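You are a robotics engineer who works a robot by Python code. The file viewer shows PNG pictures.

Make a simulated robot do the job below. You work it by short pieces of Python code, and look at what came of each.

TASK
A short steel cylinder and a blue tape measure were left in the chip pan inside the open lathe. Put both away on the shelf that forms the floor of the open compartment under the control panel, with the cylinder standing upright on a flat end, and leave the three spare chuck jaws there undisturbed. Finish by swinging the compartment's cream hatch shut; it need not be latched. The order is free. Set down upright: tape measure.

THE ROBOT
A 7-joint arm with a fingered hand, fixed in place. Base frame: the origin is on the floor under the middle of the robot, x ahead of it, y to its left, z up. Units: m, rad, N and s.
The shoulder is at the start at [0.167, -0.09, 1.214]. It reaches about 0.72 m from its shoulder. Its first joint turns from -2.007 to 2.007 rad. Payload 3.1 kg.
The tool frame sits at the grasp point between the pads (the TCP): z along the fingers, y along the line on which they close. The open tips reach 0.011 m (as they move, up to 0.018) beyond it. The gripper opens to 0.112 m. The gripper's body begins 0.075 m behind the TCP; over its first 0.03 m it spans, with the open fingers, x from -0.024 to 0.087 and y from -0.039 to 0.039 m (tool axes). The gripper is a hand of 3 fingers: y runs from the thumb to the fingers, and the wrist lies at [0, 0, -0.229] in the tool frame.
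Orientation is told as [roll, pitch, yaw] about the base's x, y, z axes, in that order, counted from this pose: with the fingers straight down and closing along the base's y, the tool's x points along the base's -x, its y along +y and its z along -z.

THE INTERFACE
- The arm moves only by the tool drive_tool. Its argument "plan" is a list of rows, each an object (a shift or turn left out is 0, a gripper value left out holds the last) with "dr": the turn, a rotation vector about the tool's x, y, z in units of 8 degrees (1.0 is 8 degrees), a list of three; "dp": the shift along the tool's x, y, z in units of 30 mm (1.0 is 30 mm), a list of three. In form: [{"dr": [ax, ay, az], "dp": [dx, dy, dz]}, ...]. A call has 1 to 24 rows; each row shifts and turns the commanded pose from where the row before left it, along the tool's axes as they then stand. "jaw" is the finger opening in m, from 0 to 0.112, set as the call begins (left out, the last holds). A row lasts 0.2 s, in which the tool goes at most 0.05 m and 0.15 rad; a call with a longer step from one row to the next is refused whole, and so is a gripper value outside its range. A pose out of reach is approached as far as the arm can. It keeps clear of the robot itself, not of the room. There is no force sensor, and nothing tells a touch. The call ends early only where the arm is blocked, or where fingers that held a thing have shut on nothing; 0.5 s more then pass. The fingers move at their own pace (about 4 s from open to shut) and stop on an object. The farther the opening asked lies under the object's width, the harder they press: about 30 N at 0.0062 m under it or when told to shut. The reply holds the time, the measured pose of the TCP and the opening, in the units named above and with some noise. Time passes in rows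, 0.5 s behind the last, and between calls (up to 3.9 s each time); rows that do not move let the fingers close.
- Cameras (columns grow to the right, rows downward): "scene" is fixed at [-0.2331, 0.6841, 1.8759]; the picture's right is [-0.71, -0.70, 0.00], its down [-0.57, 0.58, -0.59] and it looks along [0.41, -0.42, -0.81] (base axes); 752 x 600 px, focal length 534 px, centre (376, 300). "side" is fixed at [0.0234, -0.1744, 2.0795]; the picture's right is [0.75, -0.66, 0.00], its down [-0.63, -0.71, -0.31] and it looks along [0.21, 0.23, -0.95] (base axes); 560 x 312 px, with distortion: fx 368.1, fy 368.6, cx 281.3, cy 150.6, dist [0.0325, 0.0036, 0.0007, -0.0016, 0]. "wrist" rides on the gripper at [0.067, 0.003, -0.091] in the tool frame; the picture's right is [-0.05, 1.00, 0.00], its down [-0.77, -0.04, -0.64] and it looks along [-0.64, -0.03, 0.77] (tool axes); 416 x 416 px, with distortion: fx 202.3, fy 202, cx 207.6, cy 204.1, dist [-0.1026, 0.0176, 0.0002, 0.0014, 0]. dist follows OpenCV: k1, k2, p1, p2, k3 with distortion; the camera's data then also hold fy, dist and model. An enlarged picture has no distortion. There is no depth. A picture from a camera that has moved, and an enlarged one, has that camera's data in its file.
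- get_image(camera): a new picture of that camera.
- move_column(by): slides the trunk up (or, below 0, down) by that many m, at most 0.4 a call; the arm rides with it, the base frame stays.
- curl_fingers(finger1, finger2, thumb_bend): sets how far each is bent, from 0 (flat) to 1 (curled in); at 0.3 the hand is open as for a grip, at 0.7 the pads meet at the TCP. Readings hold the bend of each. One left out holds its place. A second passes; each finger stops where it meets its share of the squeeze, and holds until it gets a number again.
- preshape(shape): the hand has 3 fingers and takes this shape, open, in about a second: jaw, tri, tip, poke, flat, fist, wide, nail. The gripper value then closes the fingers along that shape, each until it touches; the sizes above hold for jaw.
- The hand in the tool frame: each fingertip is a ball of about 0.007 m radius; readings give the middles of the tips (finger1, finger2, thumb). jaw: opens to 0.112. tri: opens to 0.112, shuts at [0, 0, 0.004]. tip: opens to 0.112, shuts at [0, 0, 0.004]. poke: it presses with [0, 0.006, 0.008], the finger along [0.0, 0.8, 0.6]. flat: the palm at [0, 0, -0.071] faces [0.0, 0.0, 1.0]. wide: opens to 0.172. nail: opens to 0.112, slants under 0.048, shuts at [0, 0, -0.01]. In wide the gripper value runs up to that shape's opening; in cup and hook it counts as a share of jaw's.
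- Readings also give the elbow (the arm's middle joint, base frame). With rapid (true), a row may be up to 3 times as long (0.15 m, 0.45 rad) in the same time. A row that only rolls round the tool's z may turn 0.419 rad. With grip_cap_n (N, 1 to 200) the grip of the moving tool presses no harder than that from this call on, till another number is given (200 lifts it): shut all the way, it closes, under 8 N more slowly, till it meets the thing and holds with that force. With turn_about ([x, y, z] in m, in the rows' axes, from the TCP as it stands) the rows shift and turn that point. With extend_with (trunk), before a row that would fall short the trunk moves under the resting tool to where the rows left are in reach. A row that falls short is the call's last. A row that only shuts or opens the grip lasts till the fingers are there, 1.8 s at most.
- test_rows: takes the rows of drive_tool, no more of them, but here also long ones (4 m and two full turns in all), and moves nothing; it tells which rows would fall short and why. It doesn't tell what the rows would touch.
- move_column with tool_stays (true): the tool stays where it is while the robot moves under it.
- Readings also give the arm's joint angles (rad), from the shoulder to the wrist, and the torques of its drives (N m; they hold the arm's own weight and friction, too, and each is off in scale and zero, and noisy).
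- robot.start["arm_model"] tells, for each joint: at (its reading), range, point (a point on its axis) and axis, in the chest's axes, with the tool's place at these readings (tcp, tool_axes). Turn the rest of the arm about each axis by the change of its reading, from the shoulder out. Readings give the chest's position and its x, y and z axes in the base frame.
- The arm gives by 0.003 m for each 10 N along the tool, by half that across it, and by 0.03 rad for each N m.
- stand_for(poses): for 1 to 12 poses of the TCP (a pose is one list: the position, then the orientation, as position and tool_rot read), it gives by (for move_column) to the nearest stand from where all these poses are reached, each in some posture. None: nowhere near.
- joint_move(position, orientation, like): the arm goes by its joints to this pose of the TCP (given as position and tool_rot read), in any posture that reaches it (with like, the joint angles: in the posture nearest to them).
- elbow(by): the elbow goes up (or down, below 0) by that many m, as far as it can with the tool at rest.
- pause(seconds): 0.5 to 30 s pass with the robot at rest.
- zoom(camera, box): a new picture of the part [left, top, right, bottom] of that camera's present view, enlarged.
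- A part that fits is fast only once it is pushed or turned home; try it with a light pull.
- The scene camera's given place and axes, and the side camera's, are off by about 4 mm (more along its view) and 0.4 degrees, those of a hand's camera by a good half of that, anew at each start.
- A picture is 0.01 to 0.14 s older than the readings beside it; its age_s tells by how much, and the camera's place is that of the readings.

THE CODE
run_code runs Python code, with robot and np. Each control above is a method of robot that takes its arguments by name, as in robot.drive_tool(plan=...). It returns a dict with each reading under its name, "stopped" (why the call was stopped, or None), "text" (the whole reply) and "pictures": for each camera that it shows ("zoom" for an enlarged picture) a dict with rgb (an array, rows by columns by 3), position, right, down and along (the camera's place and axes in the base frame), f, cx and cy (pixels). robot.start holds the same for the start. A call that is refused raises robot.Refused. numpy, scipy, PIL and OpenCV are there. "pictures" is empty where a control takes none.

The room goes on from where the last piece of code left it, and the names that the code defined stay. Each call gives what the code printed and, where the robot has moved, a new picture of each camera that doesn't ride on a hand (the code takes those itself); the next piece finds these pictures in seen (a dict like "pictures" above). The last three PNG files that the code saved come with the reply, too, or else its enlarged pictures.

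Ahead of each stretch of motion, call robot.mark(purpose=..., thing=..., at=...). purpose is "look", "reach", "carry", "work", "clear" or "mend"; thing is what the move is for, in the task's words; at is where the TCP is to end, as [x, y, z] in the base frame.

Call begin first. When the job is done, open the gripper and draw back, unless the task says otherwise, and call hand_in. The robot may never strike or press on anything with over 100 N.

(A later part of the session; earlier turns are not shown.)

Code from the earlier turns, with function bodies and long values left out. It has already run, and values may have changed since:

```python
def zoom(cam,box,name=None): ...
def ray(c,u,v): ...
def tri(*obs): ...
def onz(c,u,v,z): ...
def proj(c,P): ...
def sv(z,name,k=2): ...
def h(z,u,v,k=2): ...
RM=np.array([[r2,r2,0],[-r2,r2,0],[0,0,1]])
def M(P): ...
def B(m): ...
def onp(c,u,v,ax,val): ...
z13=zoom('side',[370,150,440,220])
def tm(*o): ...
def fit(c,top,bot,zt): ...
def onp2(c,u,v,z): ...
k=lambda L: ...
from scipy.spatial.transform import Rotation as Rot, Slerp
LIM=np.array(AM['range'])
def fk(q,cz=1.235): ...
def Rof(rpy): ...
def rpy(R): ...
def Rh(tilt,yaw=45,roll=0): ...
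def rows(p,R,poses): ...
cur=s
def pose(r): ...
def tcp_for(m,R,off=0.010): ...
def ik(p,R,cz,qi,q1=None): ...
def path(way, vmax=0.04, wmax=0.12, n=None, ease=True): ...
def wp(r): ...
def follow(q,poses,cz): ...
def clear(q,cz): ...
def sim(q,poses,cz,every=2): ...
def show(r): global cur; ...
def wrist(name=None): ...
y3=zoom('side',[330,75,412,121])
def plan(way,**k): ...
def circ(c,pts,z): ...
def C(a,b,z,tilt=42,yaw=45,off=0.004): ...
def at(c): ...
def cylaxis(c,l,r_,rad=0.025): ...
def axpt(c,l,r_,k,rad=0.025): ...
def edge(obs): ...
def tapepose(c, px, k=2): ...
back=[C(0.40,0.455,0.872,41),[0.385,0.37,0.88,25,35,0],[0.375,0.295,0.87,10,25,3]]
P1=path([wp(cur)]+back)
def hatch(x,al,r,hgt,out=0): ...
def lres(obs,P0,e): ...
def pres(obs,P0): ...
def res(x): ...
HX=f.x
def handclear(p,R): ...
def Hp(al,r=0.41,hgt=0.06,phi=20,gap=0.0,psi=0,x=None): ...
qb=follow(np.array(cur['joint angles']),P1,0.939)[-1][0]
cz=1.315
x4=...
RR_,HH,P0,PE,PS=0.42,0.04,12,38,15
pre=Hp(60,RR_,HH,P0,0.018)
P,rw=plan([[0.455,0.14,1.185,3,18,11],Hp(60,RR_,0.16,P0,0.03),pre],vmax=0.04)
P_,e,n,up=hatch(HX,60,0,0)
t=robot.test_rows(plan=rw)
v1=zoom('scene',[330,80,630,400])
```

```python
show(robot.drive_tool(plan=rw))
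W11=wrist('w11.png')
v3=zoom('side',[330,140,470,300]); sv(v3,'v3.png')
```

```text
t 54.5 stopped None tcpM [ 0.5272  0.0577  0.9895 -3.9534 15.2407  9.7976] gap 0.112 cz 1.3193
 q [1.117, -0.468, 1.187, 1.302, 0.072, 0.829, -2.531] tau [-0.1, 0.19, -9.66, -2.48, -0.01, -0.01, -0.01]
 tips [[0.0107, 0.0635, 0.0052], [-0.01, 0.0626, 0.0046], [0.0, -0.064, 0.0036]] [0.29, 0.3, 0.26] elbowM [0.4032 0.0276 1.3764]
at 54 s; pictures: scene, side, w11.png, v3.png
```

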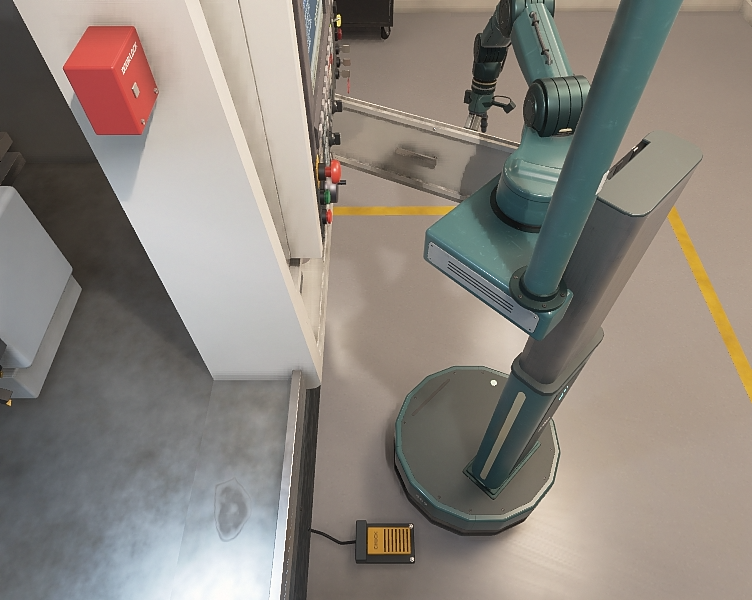

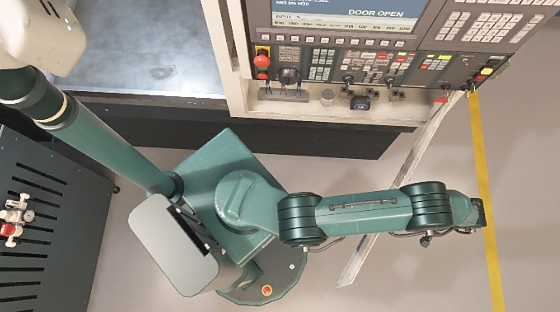

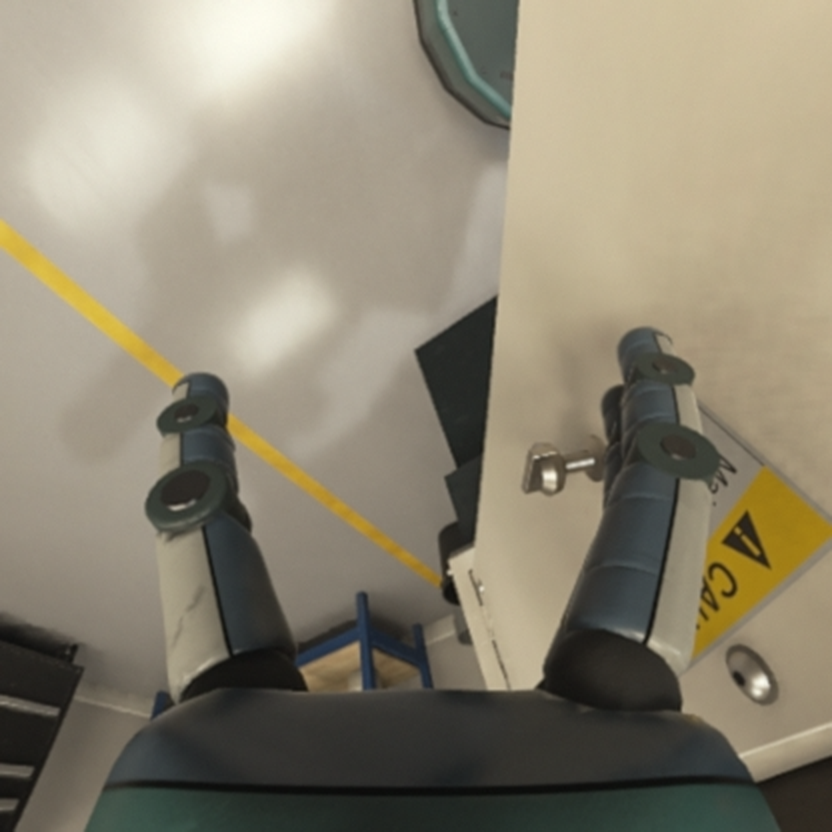

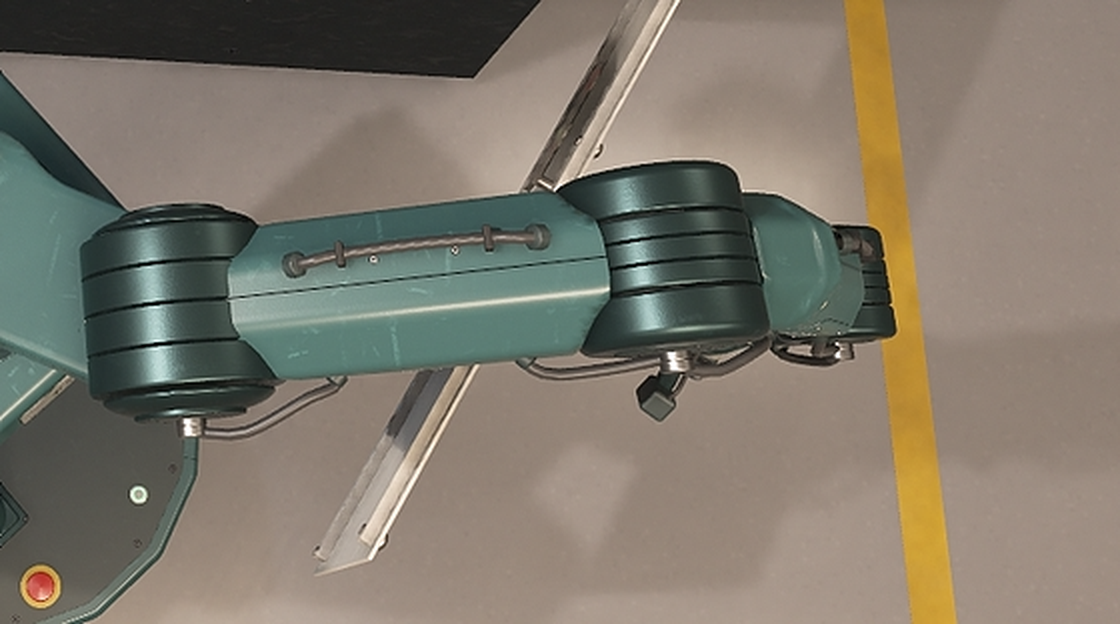

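```python
def loc(Pm,al):
    P_,e,n,up=hatch(HX,al,0,0); return np.round([(Pm-P_)@v for v in (e,-n,up)],4)
d_=tm(h(W11,752,674),h(z13,598,254)); print('dome',d_,loc(d_[0],60))
d_=tm(h(W11,528,470),h(z13,590,392)); print('knob',d_,loc(d_[0],60))
def HP(a,gap=0): return Hp(a,RR_,HH,P0+((60-a)/60)**2*(PE-P0),gap,PS*(60-a)/60)
P,rw=plan([HP(a) for a in np.linspace(60,3.5,13)],n=24)
sim(cur['joint angles'],P,cur['chest position'][2],4)
t=robot.test_rows(plan=rw); print(len(rw),t['text'])
if 'every row is in reach' in t['text']:
    robot.mark(purpose='work',thing='cream hatch',at=at(HP(0)))
    show(robot.drive_tool(plan=rw))
    W12=wrist('w12.png')
    v4=zoom('side',[215,60,335,135]); sv(v4,'v4.png')
    v5=zoom('scene',[270,130,420,400]); sv(v5,'v5.png')
```

```text
dome (array([0.488 , 0.1664, 1.0592]), [0.0007, 0.0007]) [0.3483 0.0026 0.1067]
knob (array([0.5163, 0.1432, 0.963 ]), [0.0013, 0.0013]) [0.3479 0.0351 0.0091]
0 [0.521 0.061 0.99 ] [ 1.12 -0.48  1.18  1.34  0.08  0.81 -2.52] 0.0 (np.float64(0.28), 'hand', 'knobs')
4 [0.453 0.092 0.989] [ 1.15 -0.64  1.03  1.72  0.16  0.57 -2.32] 0.0 (np.float64(0.249), 'hand', 'knobs')
8 [0.385 0.138 0.983] [ 1.12 -0.79  0.98  1.97  0.42  0.4  -2.21] 0.0 (np.float64(0.209), 'hand', 'knobs')
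12 [0.327 0.195 0.975] [ 1.15 -1.03  1.01  2.03  0.92  0.36 -2.3 ] 0.0 (np.float64(0.164), 'hand', 'knobs')
16 [0.281 0.262 0.964] [ 1.23 -1.34  1.1   1.94  1.39  0.41 -2.33] 0.0 (np.float64(0.118), 'hand', 'knobs')
20 [0.248 0.336 0.952] [ 1.29 -1.59  1.22  1.76  1.8   0.46 -2.33] 0.0 (np.float64(0.078), 'hand', 'knobs')
23 [0.237 0.375 0.946] [ 1.32 -1.69  1.29  1.64  1.99  0.47 -2.33] 0.0 (np.float64(0.061), 'hand', 'knobs')
24 every row is in reach
fingertips at the last pose, as now bent (base frame): [[0.47, 0.142, 0.979], [0.484, 0.128, 0.975], [0.391, 0.065, 0.914]]
t 59.7 stopped None tcpM [  0.2382   0.3765   0.9504 -14.2094 -42.7427  30.7105] gap 0.1119 cz 1.3194
 q [1.368, -1.737, 1.285, 1.611, 1.925, 0.457, -2.26] tau [-0.05, -0.3, -9.34, -1.58, 0.1, 0.33, 0.02]
 tips [[0.0097, 0.0625, 0.0039], [-0.0098, 0.063, 0.0054], [0.0, -0.064, 0.0036]] [0.3, 0.3, 0.26] elbowM [0.2546 0.1834 1.3524]
at 60 s; pictures: scene, side, w12.png, v4.png, v5.png
```

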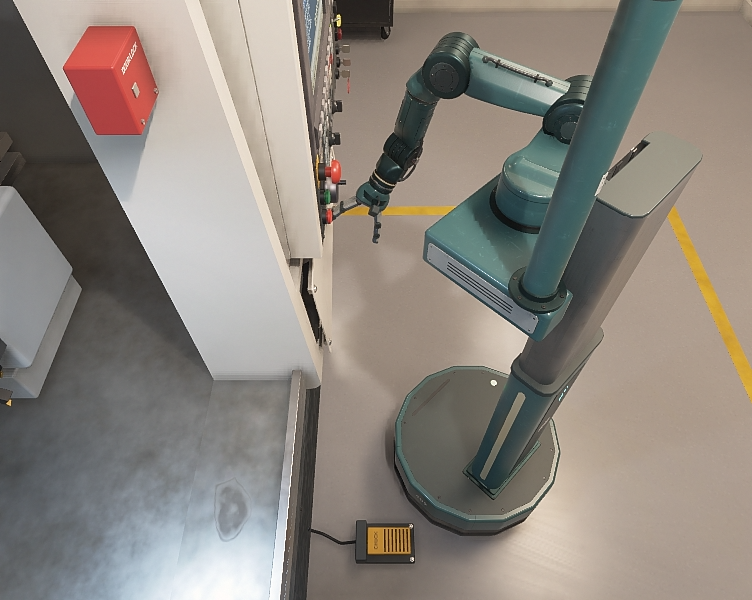

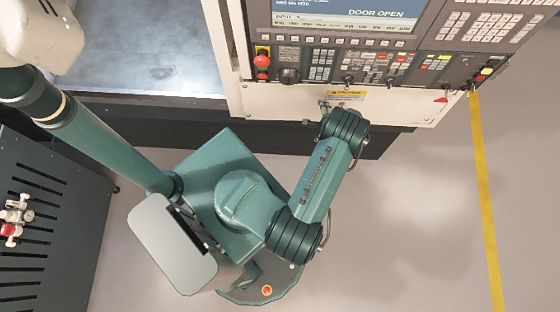

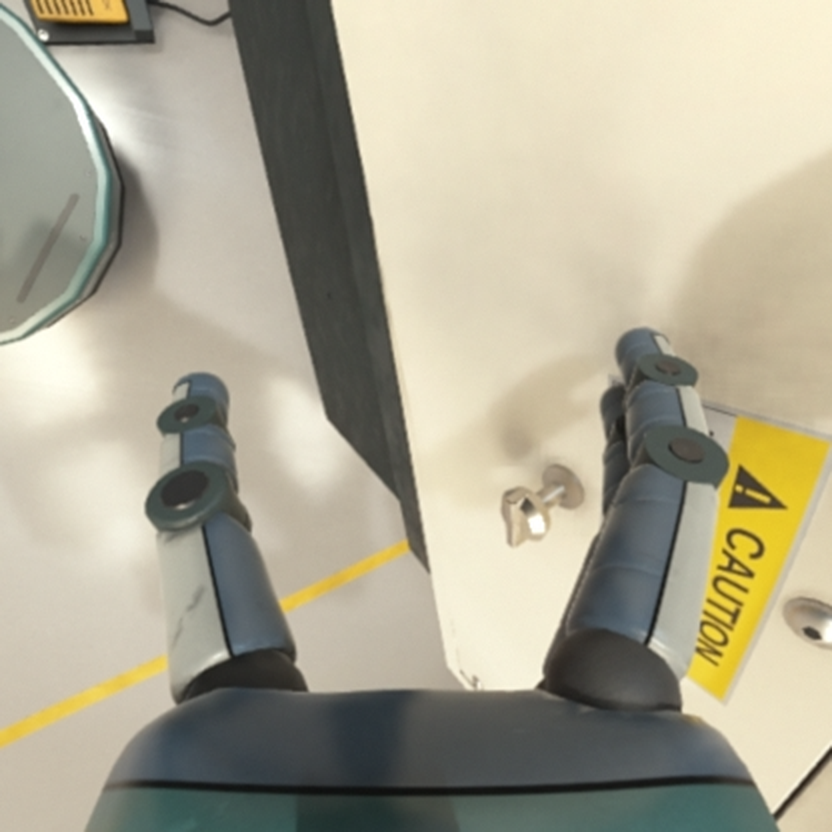

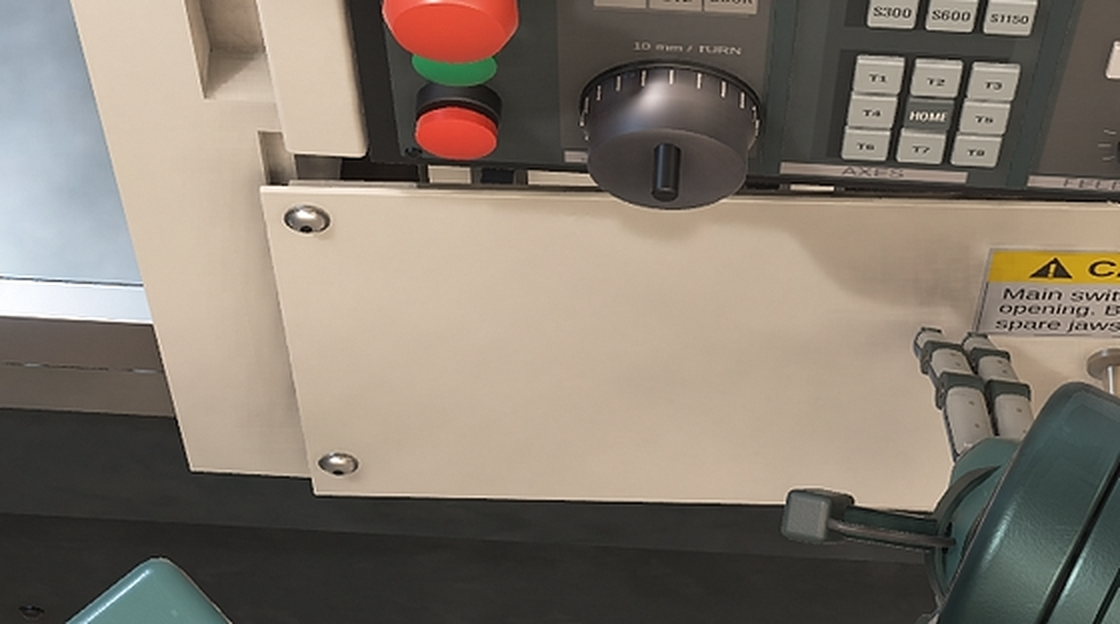

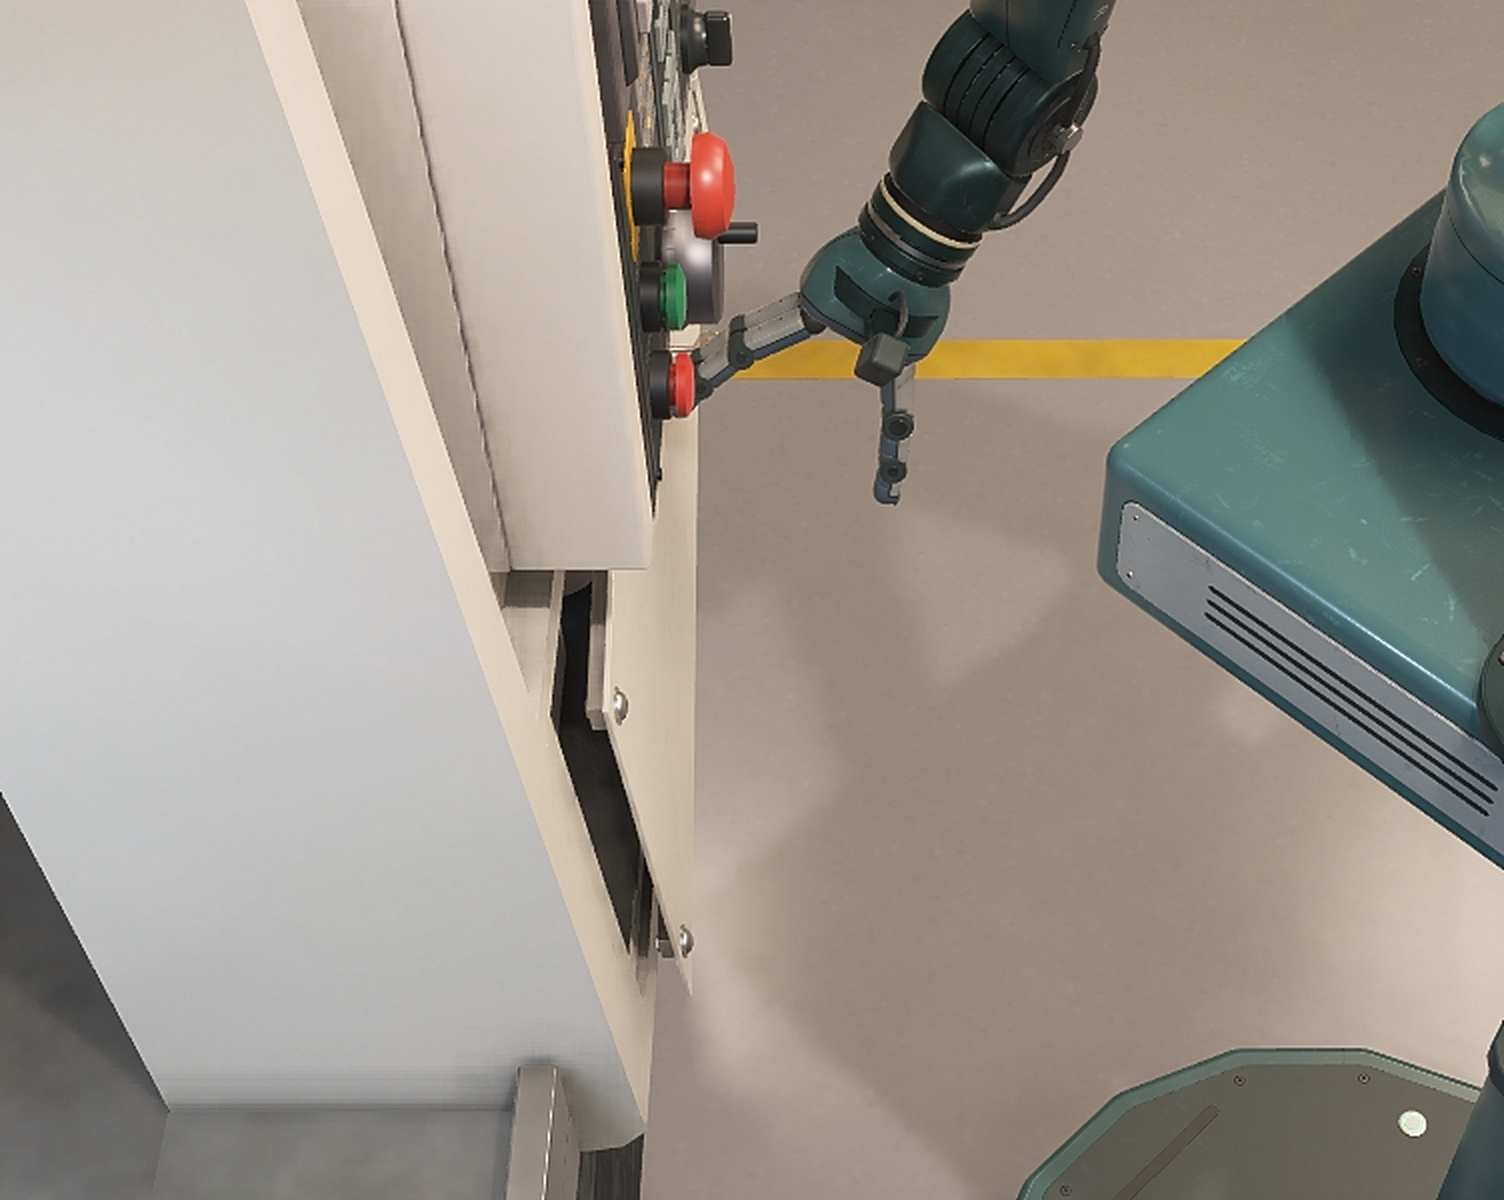

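```python
for a_,b_ in (((608,712),(551,717)),((691,993),(642,992))):
    p1_,p2_=onp(*h(v5,*a_),0,-0.027),onp(*h(v5,*b_),0,-0.027); print(p1_,p2_,(p2_-p1_).round(4))
print(onp(*h(v4,261,190),2,1.051),onp(*h(v4,258,131),2,1.05))
for al in (2.5,3,3.5): print(al,(proj(v4,B(hatch(HX,al,HX[4],HX[6])[0]))*2).round(0),(proj(v4,B(hatch(HX,al,HX[4],HX[5])[0]))*2).round(0))
p_,R_=pose(cur)
print([loc((p_+R_@t)@RM,0) for t in np.array(cur['fingertips'])])
```

```text
[-0.027   0.4393  1.0504] [-0.027   0.4645  1.0469] [ 0.      0.0252 -0.0035]
[-0.027   0.4196  0.8084] [-0.027   0.4449  0.8096] [0.     0.0253 0.0012]
[-0.0248  0.4447  1.051 ] [-0.0285  0.47    1.05  ]
2.5 [[257. 203.]] [[313. 502.]]
3 [[256. 216.]] [[312. 514.]]
3.5 [[255. 230.]] [[312. 526.]]
[array([0.4263, 0.0321, 0.0482]), array([0.4077, 0.0297, 0.0426]), array([ 0.4284,  0.136 , -0.0246])]
at 60 s; pictures: none, as the robot has not moved
```

```python
v6=zoom('side',[308,85,368,120]); sv(v6,'v6.png')
v7=zoom('wrist',[240,150,416,360]); sv(v7,'v7.png',3)
v8=zoom('scene',[318,195,358,228]); sv(v8,'v8.png',1)
```

```text
at 60 s; pictures: v6.png, v7.png, v8.png
```

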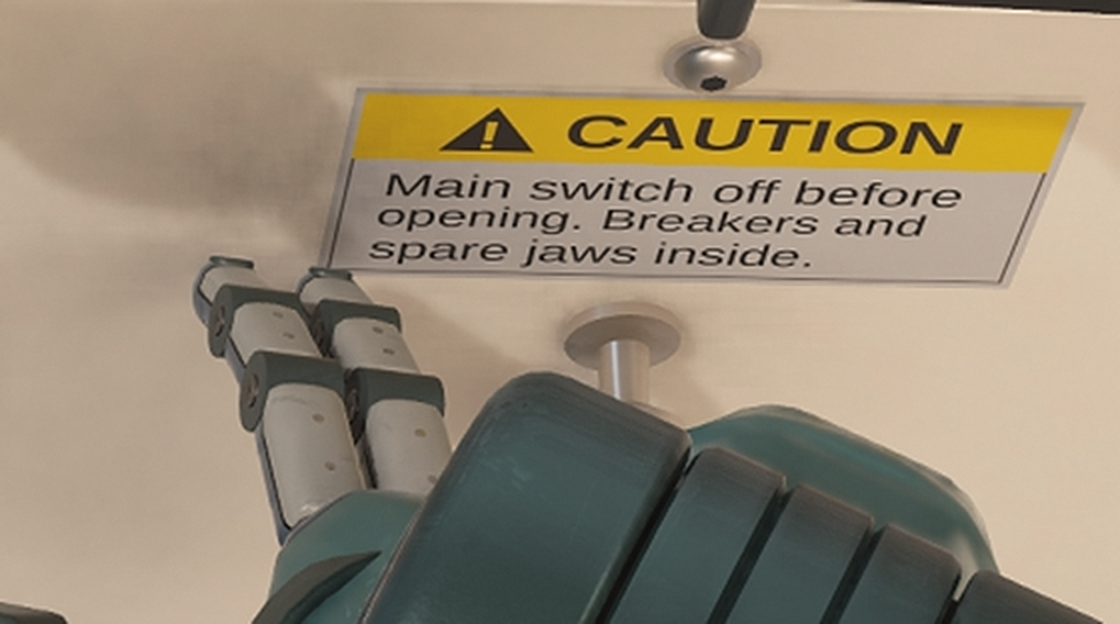

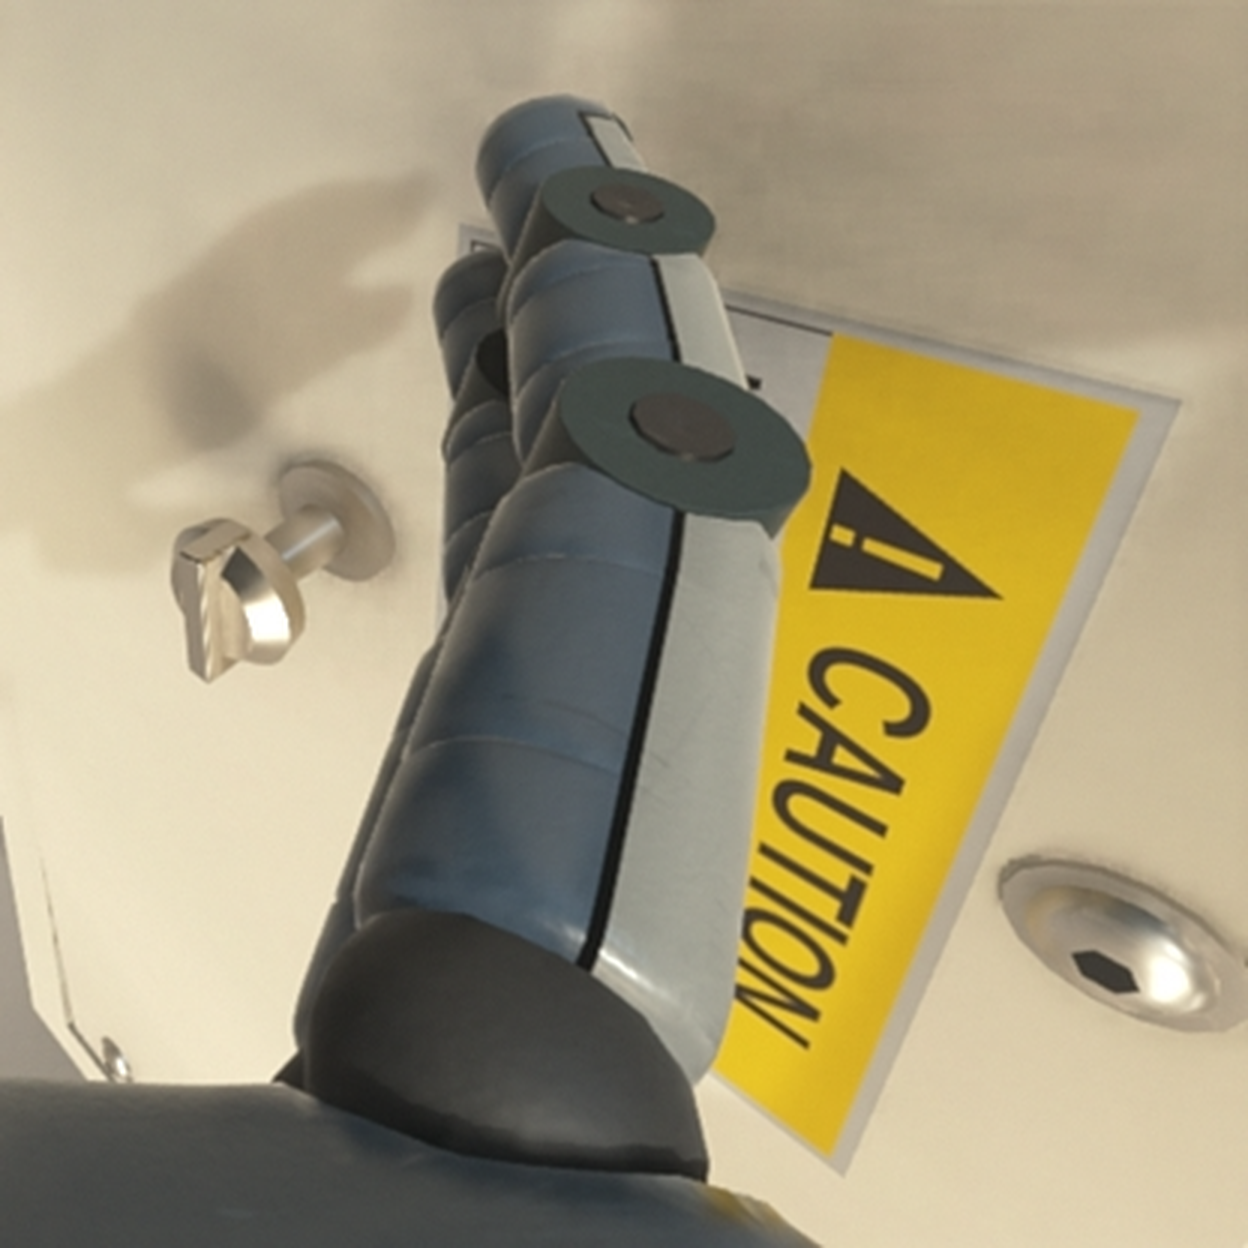

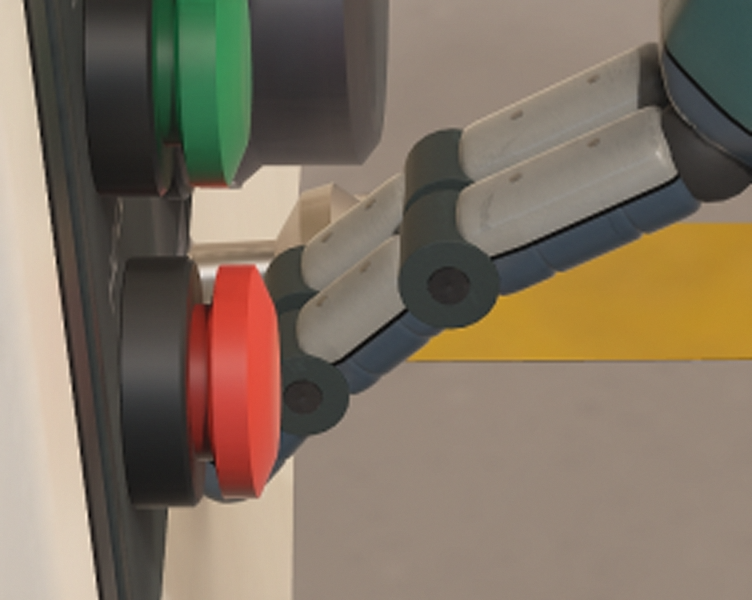

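```python
for nm,o in {'apex':(h(v6,498,107),h(v7,1003,598,3)),'triL':(h(v6,439,150),h(v7,843,467,3)),'yelTL':(h(v6,364,95),h(v7,1138,411,3)),'labBL':(h(v6,317,272),h(v7,460,224,3)),'hex':(h(v6,713,83),h(v7,1106,971,3)),'yelTR':(h(v6,1073,108),h(v7,832,1156,3))}.items():
    d_=tm(*o); l_=loc(d_[0],0); print(nm,d_,l_,'shut plane offset',round(l_[1]-l_[0]*0.0253/0.686,4))
print('tip by side',loc(onp(*h(v6,328,291),2,0.9755),0))
```

```text
apex (array([0.2775, 0.4508, 1.0192]), [0.0005, 0.0005]) [0.3824 0.0164 0.0882] shut plane offset 0.0023
triL (array([0.2688, 0.4491, 1.0048]), [0.0005, 0.0005]) [0.3911 0.017  0.0737] shut plane offset 0.0026
yelTL (array([0.2533, 0.4497, 1.0229]), [0.0007, 0.0007]) [0.4066 0.0177 0.0918] shut plane offset 0.0027
labBL (array([0.2517, 0.4451, 0.9606]), [0.0006, 0.0006]) [0.4082 0.0176 0.0294] shut plane offset 0.0025
hex (array([0.3131, 0.449 , 1.0359]), [0.0003, 0.0003]) [0.3468 0.0194 0.1047] shut plane offset 0.0066
yelTR (array([0.3794, 0.4554, 1.0225]), [0.0001, 0.0001]) [0.2805 0.012  0.0919] shut plane offset 0.0017
tip by side [0.408  0.0295 0.0434]
at 60 s; pictures: none, as the robot has not moved
```

```python
d_=np.array(HP(0.6))-np.array(HP(3.5)); print(d_)
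P,rw=plan([list(np.array(wp(cur))+d_)],n=7)
p_,R_=P[-1]; print([loc((p_+R_@t)@RM,0) for t in np.array(cur['fingertips'])])
show(robot.drive_tool(plan=rw))
p_,R_=pose(cur); print([loc((p_+R_@t)@RM,0) for t in np.array(cur['fingertips'])])
v4=zoom('side',[215,60,335,135]); sv(v4,'v4.png')
v9=zoom('scene',[280,245,360,365]); sv(v9,'v9.png')
v7=zoom('wrist',[240,150,416,360]); sv(v7,'v7.png',2)
```

```text
[-0.00480354  0.02269765 -0.00377211 -0.50482509 -2.95087108  2.40913994]
[array([0.4274, 0.0104, 0.0483]), array([0.4087, 0.009 , 0.0425]), array([ 0.4367,  0.1109, -0.0285])]
t 61.6 stopped None tcpM [  0.2315   0.3992   0.9459 -14.6677 -45.4356  33.2888] gap 0.1119 cz 1.3194
 q [1.388, -1.798, 1.339, 1.524, 2.033, 0.457, -2.265] tau [-0.79, 0.72, -9.28, -2.35, 0.06, 0.34, 0.08]
 tips [[0.0097, 0.0625, 0.0039], [-0.0098, 0.063, 0.0054], [0.0, -0.064, 0.0036]] [0.3, 0.3, 0.26] elbowM [0.2452 0.1845 1.3394]
[array([0.4295, 0.0105, 0.0477]), array([0.4109, 0.0089, 0.042 ]), array([ 0.4384,  0.1108, -0.0294])]
at 62 s; pictures: scene, side, v4.png, v9.png, v7.png
```

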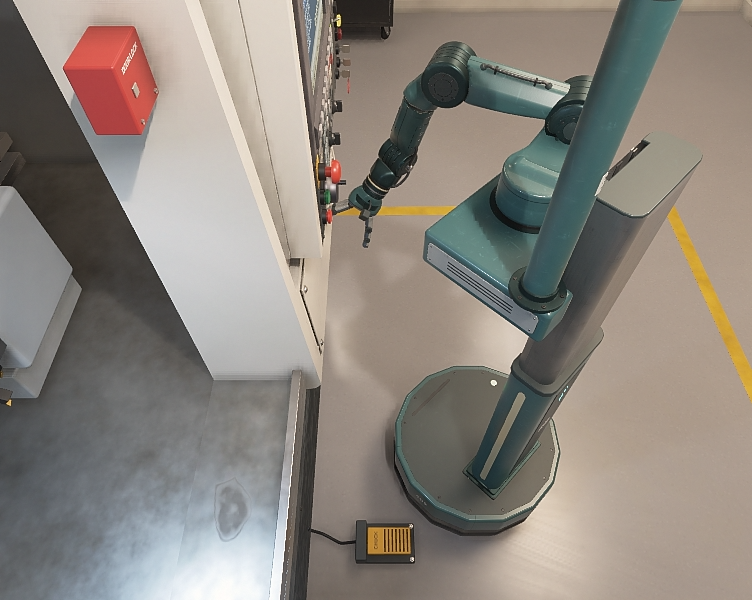

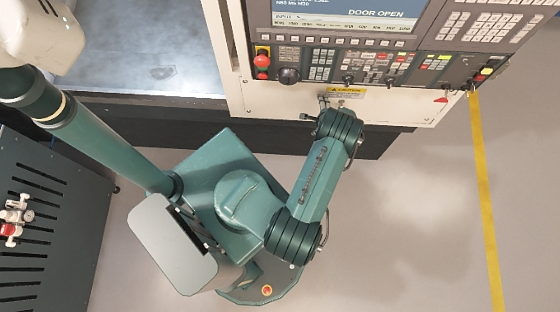

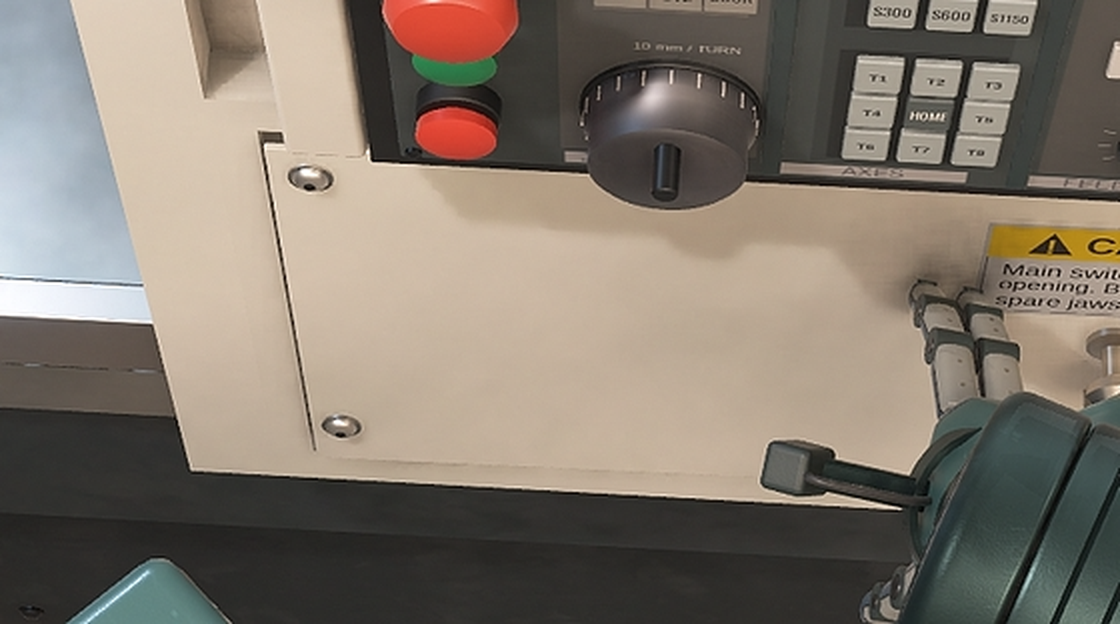

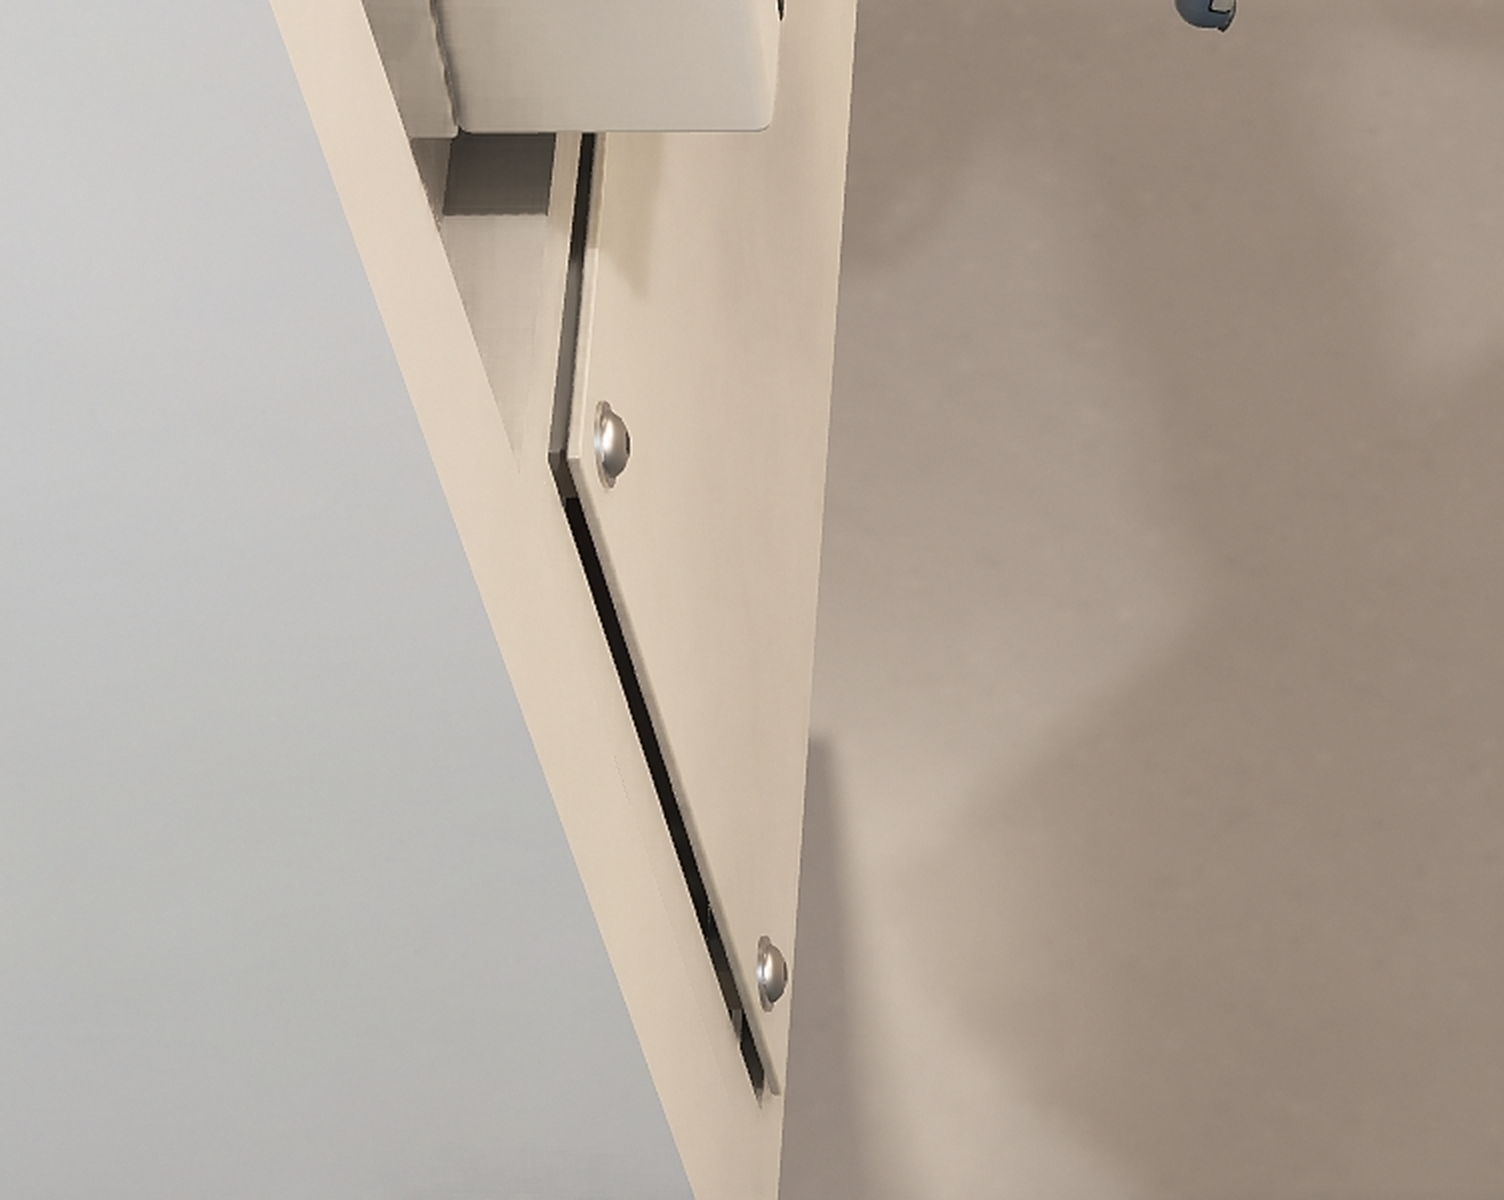

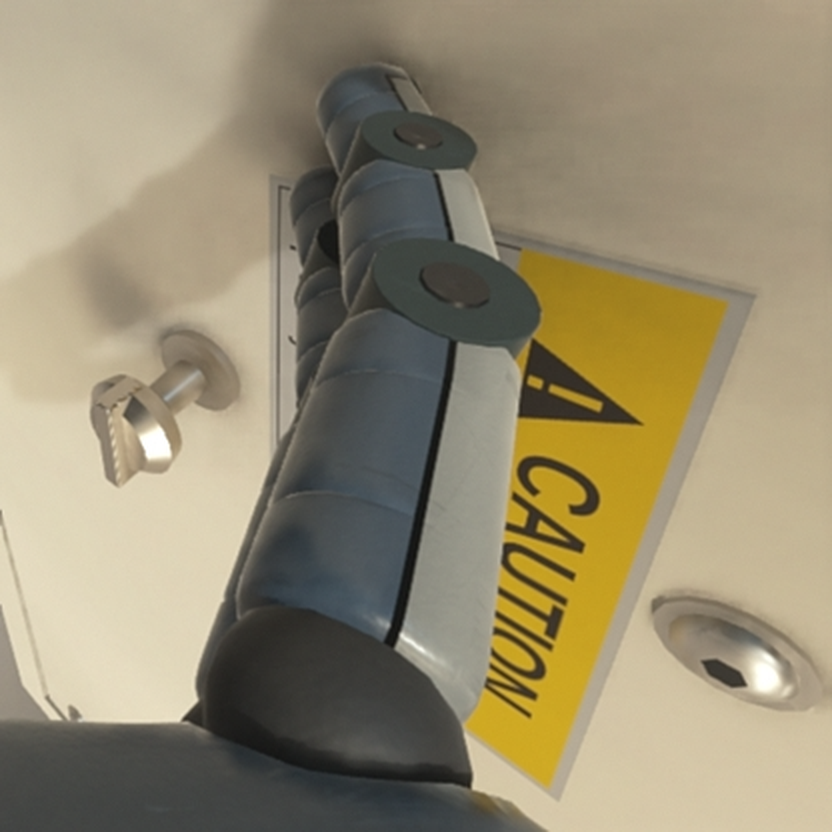

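```python
for a_,b_ in (((580,458),(548,458)),((781,1095),(760,1102))):
    p1_,p2_=onp(*h(v9,*a_),0,-0.026),onp(*h(v9,*b_),0,-0.028); print(p1_,p2_,(p2_-p1_).round(4))
w_=np.array(wp(cur)); w_[1]+=0.0035
P,rw=plan([list(w_)],n=2)
show(robot.drive_tool(plan=rw))
p_,R_=pose(cur); print([loc((p_+R_@t)@RM,0) for t in np.array(cur['fingertips'])])
v9=zoom('scene',[280,245,360,365]); sv(v9,'v9.png')
v4=zoom('side',[225,60,485,150]); sv(v4,'v4.png',3)
```

```text
[-0.026   0.4585  1.047 ] [-0.028   0.4643  1.0497] [-0.002   0.0058  0.0027]
[-0.026   0.4393  0.8015] [-0.028   0.444   0.8018] [-0.002   0.0047  0.0003]
t 62.3 stopped None tcpM [  0.2319   0.4015   0.9466 -14.6677 -45.4356  33.2888] gap 0.1119 cz 1.3194
 q [1.374, -1.789, 1.34, 1.517, 2.032, 0.454, -2.257] tau [-0.37, 0.43, -9.26, -2.0, 0.06, 0.34, 0.04]
 tips [[0.0097, 0.0625, 0.0039], [-0.0098, 0.063, 0.0054], [0.0, -0.064, 0.0036]] [0.3, 0.3, 0.26] elbowM [0.242  0.1869 1.3391]
[array([0.4291, 0.0083, 0.0486]), array([0.4104, 0.0067, 0.0428]), array([ 0.438 ,  0.1086, -0.0285])]
at 62 s; pictures: scene, side, v9.png, v4.png
```

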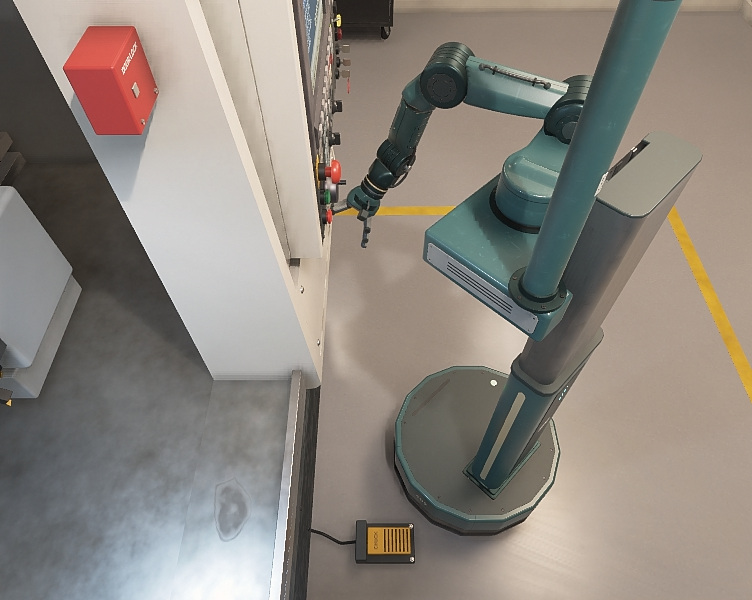

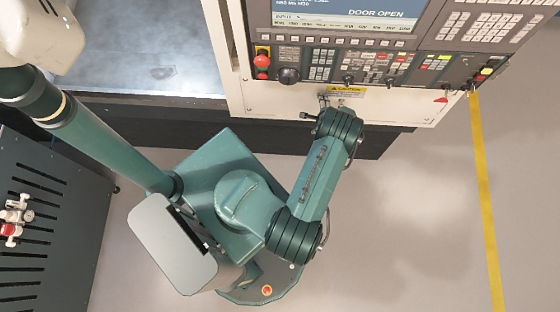

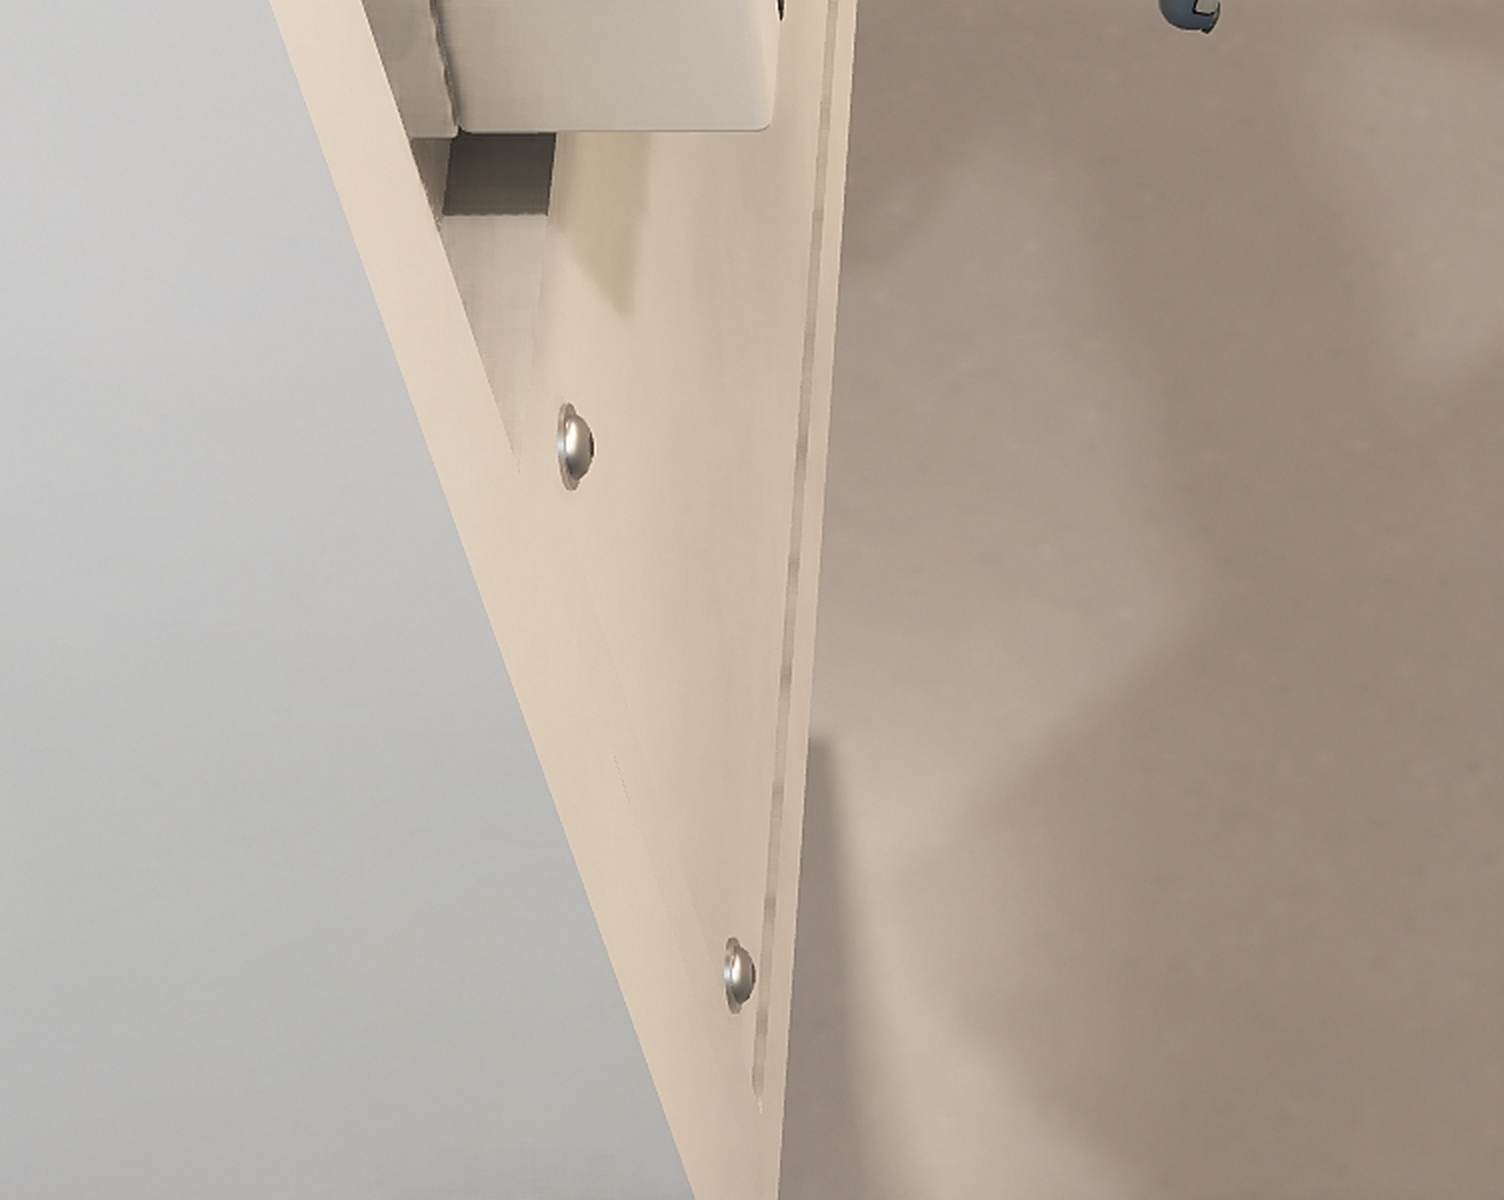

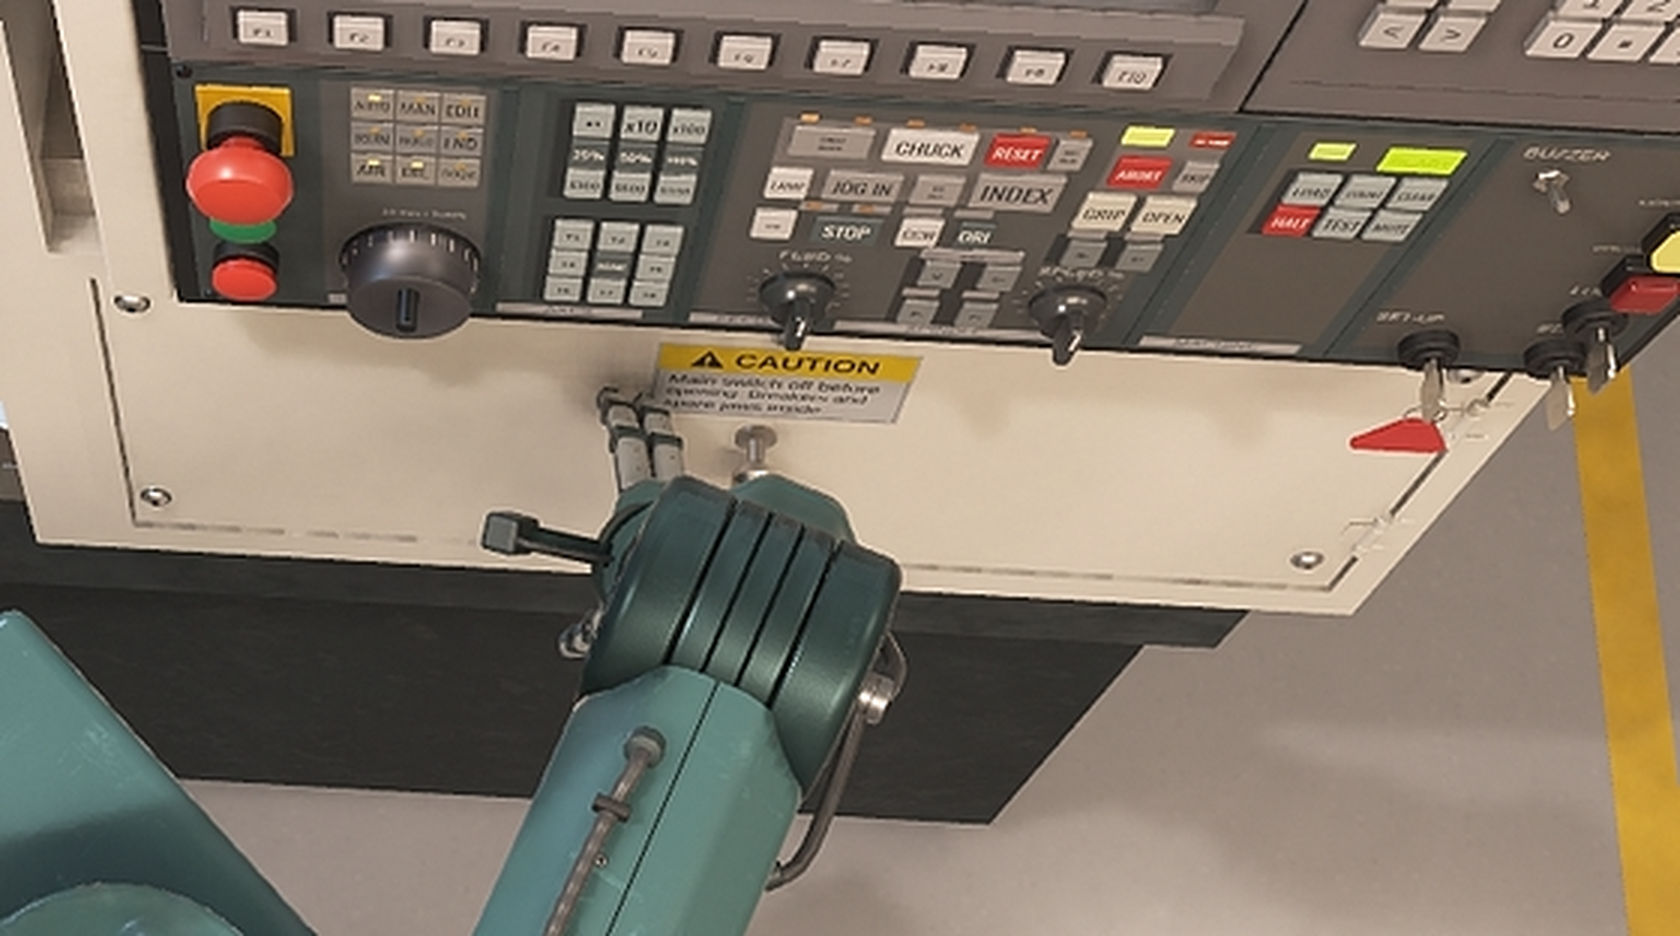

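```python
end=[0.245,0.285,0.97,-10,-42,20]
P,rw=plan([end],vmax=0.03)
sim(cur['joint angles'],P,cur['chest position'][2],1)
t=robot.test_rows(plan=rw); print(len(rw),t['text'])
if 'every row is in reach' in t['text']:
    robot.mark(purpose='clear',thing='cream hatch',at=at(end))
    show(robot.drive_tool(plan=rw,jaw=0.112))
    v9=zoom('scene',[280,245,360,365]); sv(v9,'v9.png',1)
    v4=zoom('side',[225,60,485,150]); sv(v4,'v4.png',2)
```

```text
0 [0.233 0.392 0.949] [ 1.38 -1.79  1.32  1.55  2.01  0.45 -2.26] 0.0 (np.float64(0.052), 'hand', 'knobs')
1 [0.235 0.372 0.952] [ 1.41 -1.79  1.27  1.62  1.97  0.43 -2.26] 0.0 (np.float64(0.059), 'hand', 'knobs')
2 [0.238 0.343 0.958] [ 1.43 -1.79  1.2   1.73  1.91  0.4  -2.27] 0.0 (np.float64(0.072), 'hand', 'knobs')
3 [0.242 0.314 0.964] [ 1.46 -1.79  1.14  1.83  1.86  0.37 -2.28] 0.0 (np.float64(0.087), 'hand', 'knobs')
4 [0.244 0.295 0.968] [ 1.47 -1.78  1.1   1.89  1.82  0.34 -2.29] 0.0 (np.float64(0.098), 'hand', 'knobs')
5 [0.245 0.285 0.97 ] [ 1.48 -1.77  1.08  1.92  1.81  0.33 -2.29] 0.0 (np.float64(0.103), 'hand', 'knobs')
6 every row is in reach
fingertips at the last pose, as now bent (base frame): [[0.41, 0.077, 0.988], [0.425, 0.065, 0.984], [0.332, -0.012, 0.943]]
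t 64.6 stopped None tcpM [  0.242    0.2876   0.9686  -9.8549 -42.3416  20.2254] gap 0.1119 cz 1.3194
 q [1.492, -1.799, 1.08, 1.908, 1.803, 0.326, -2.272] tau [-0.81, 0.71, -8.26, -1.6, -0.03, 0.18, 0.06]
 tips [[0.0097, 0.0625, 0.0039], [-0.0098, 0.063, 0.0054], [0.0, -0.064, 0.0036]] [0.3, 0.3, 0.26] elbowM [0.2502 0.1501 1.3974]
at 65 s; pictures: scene, side, v9.png, v4.png
```

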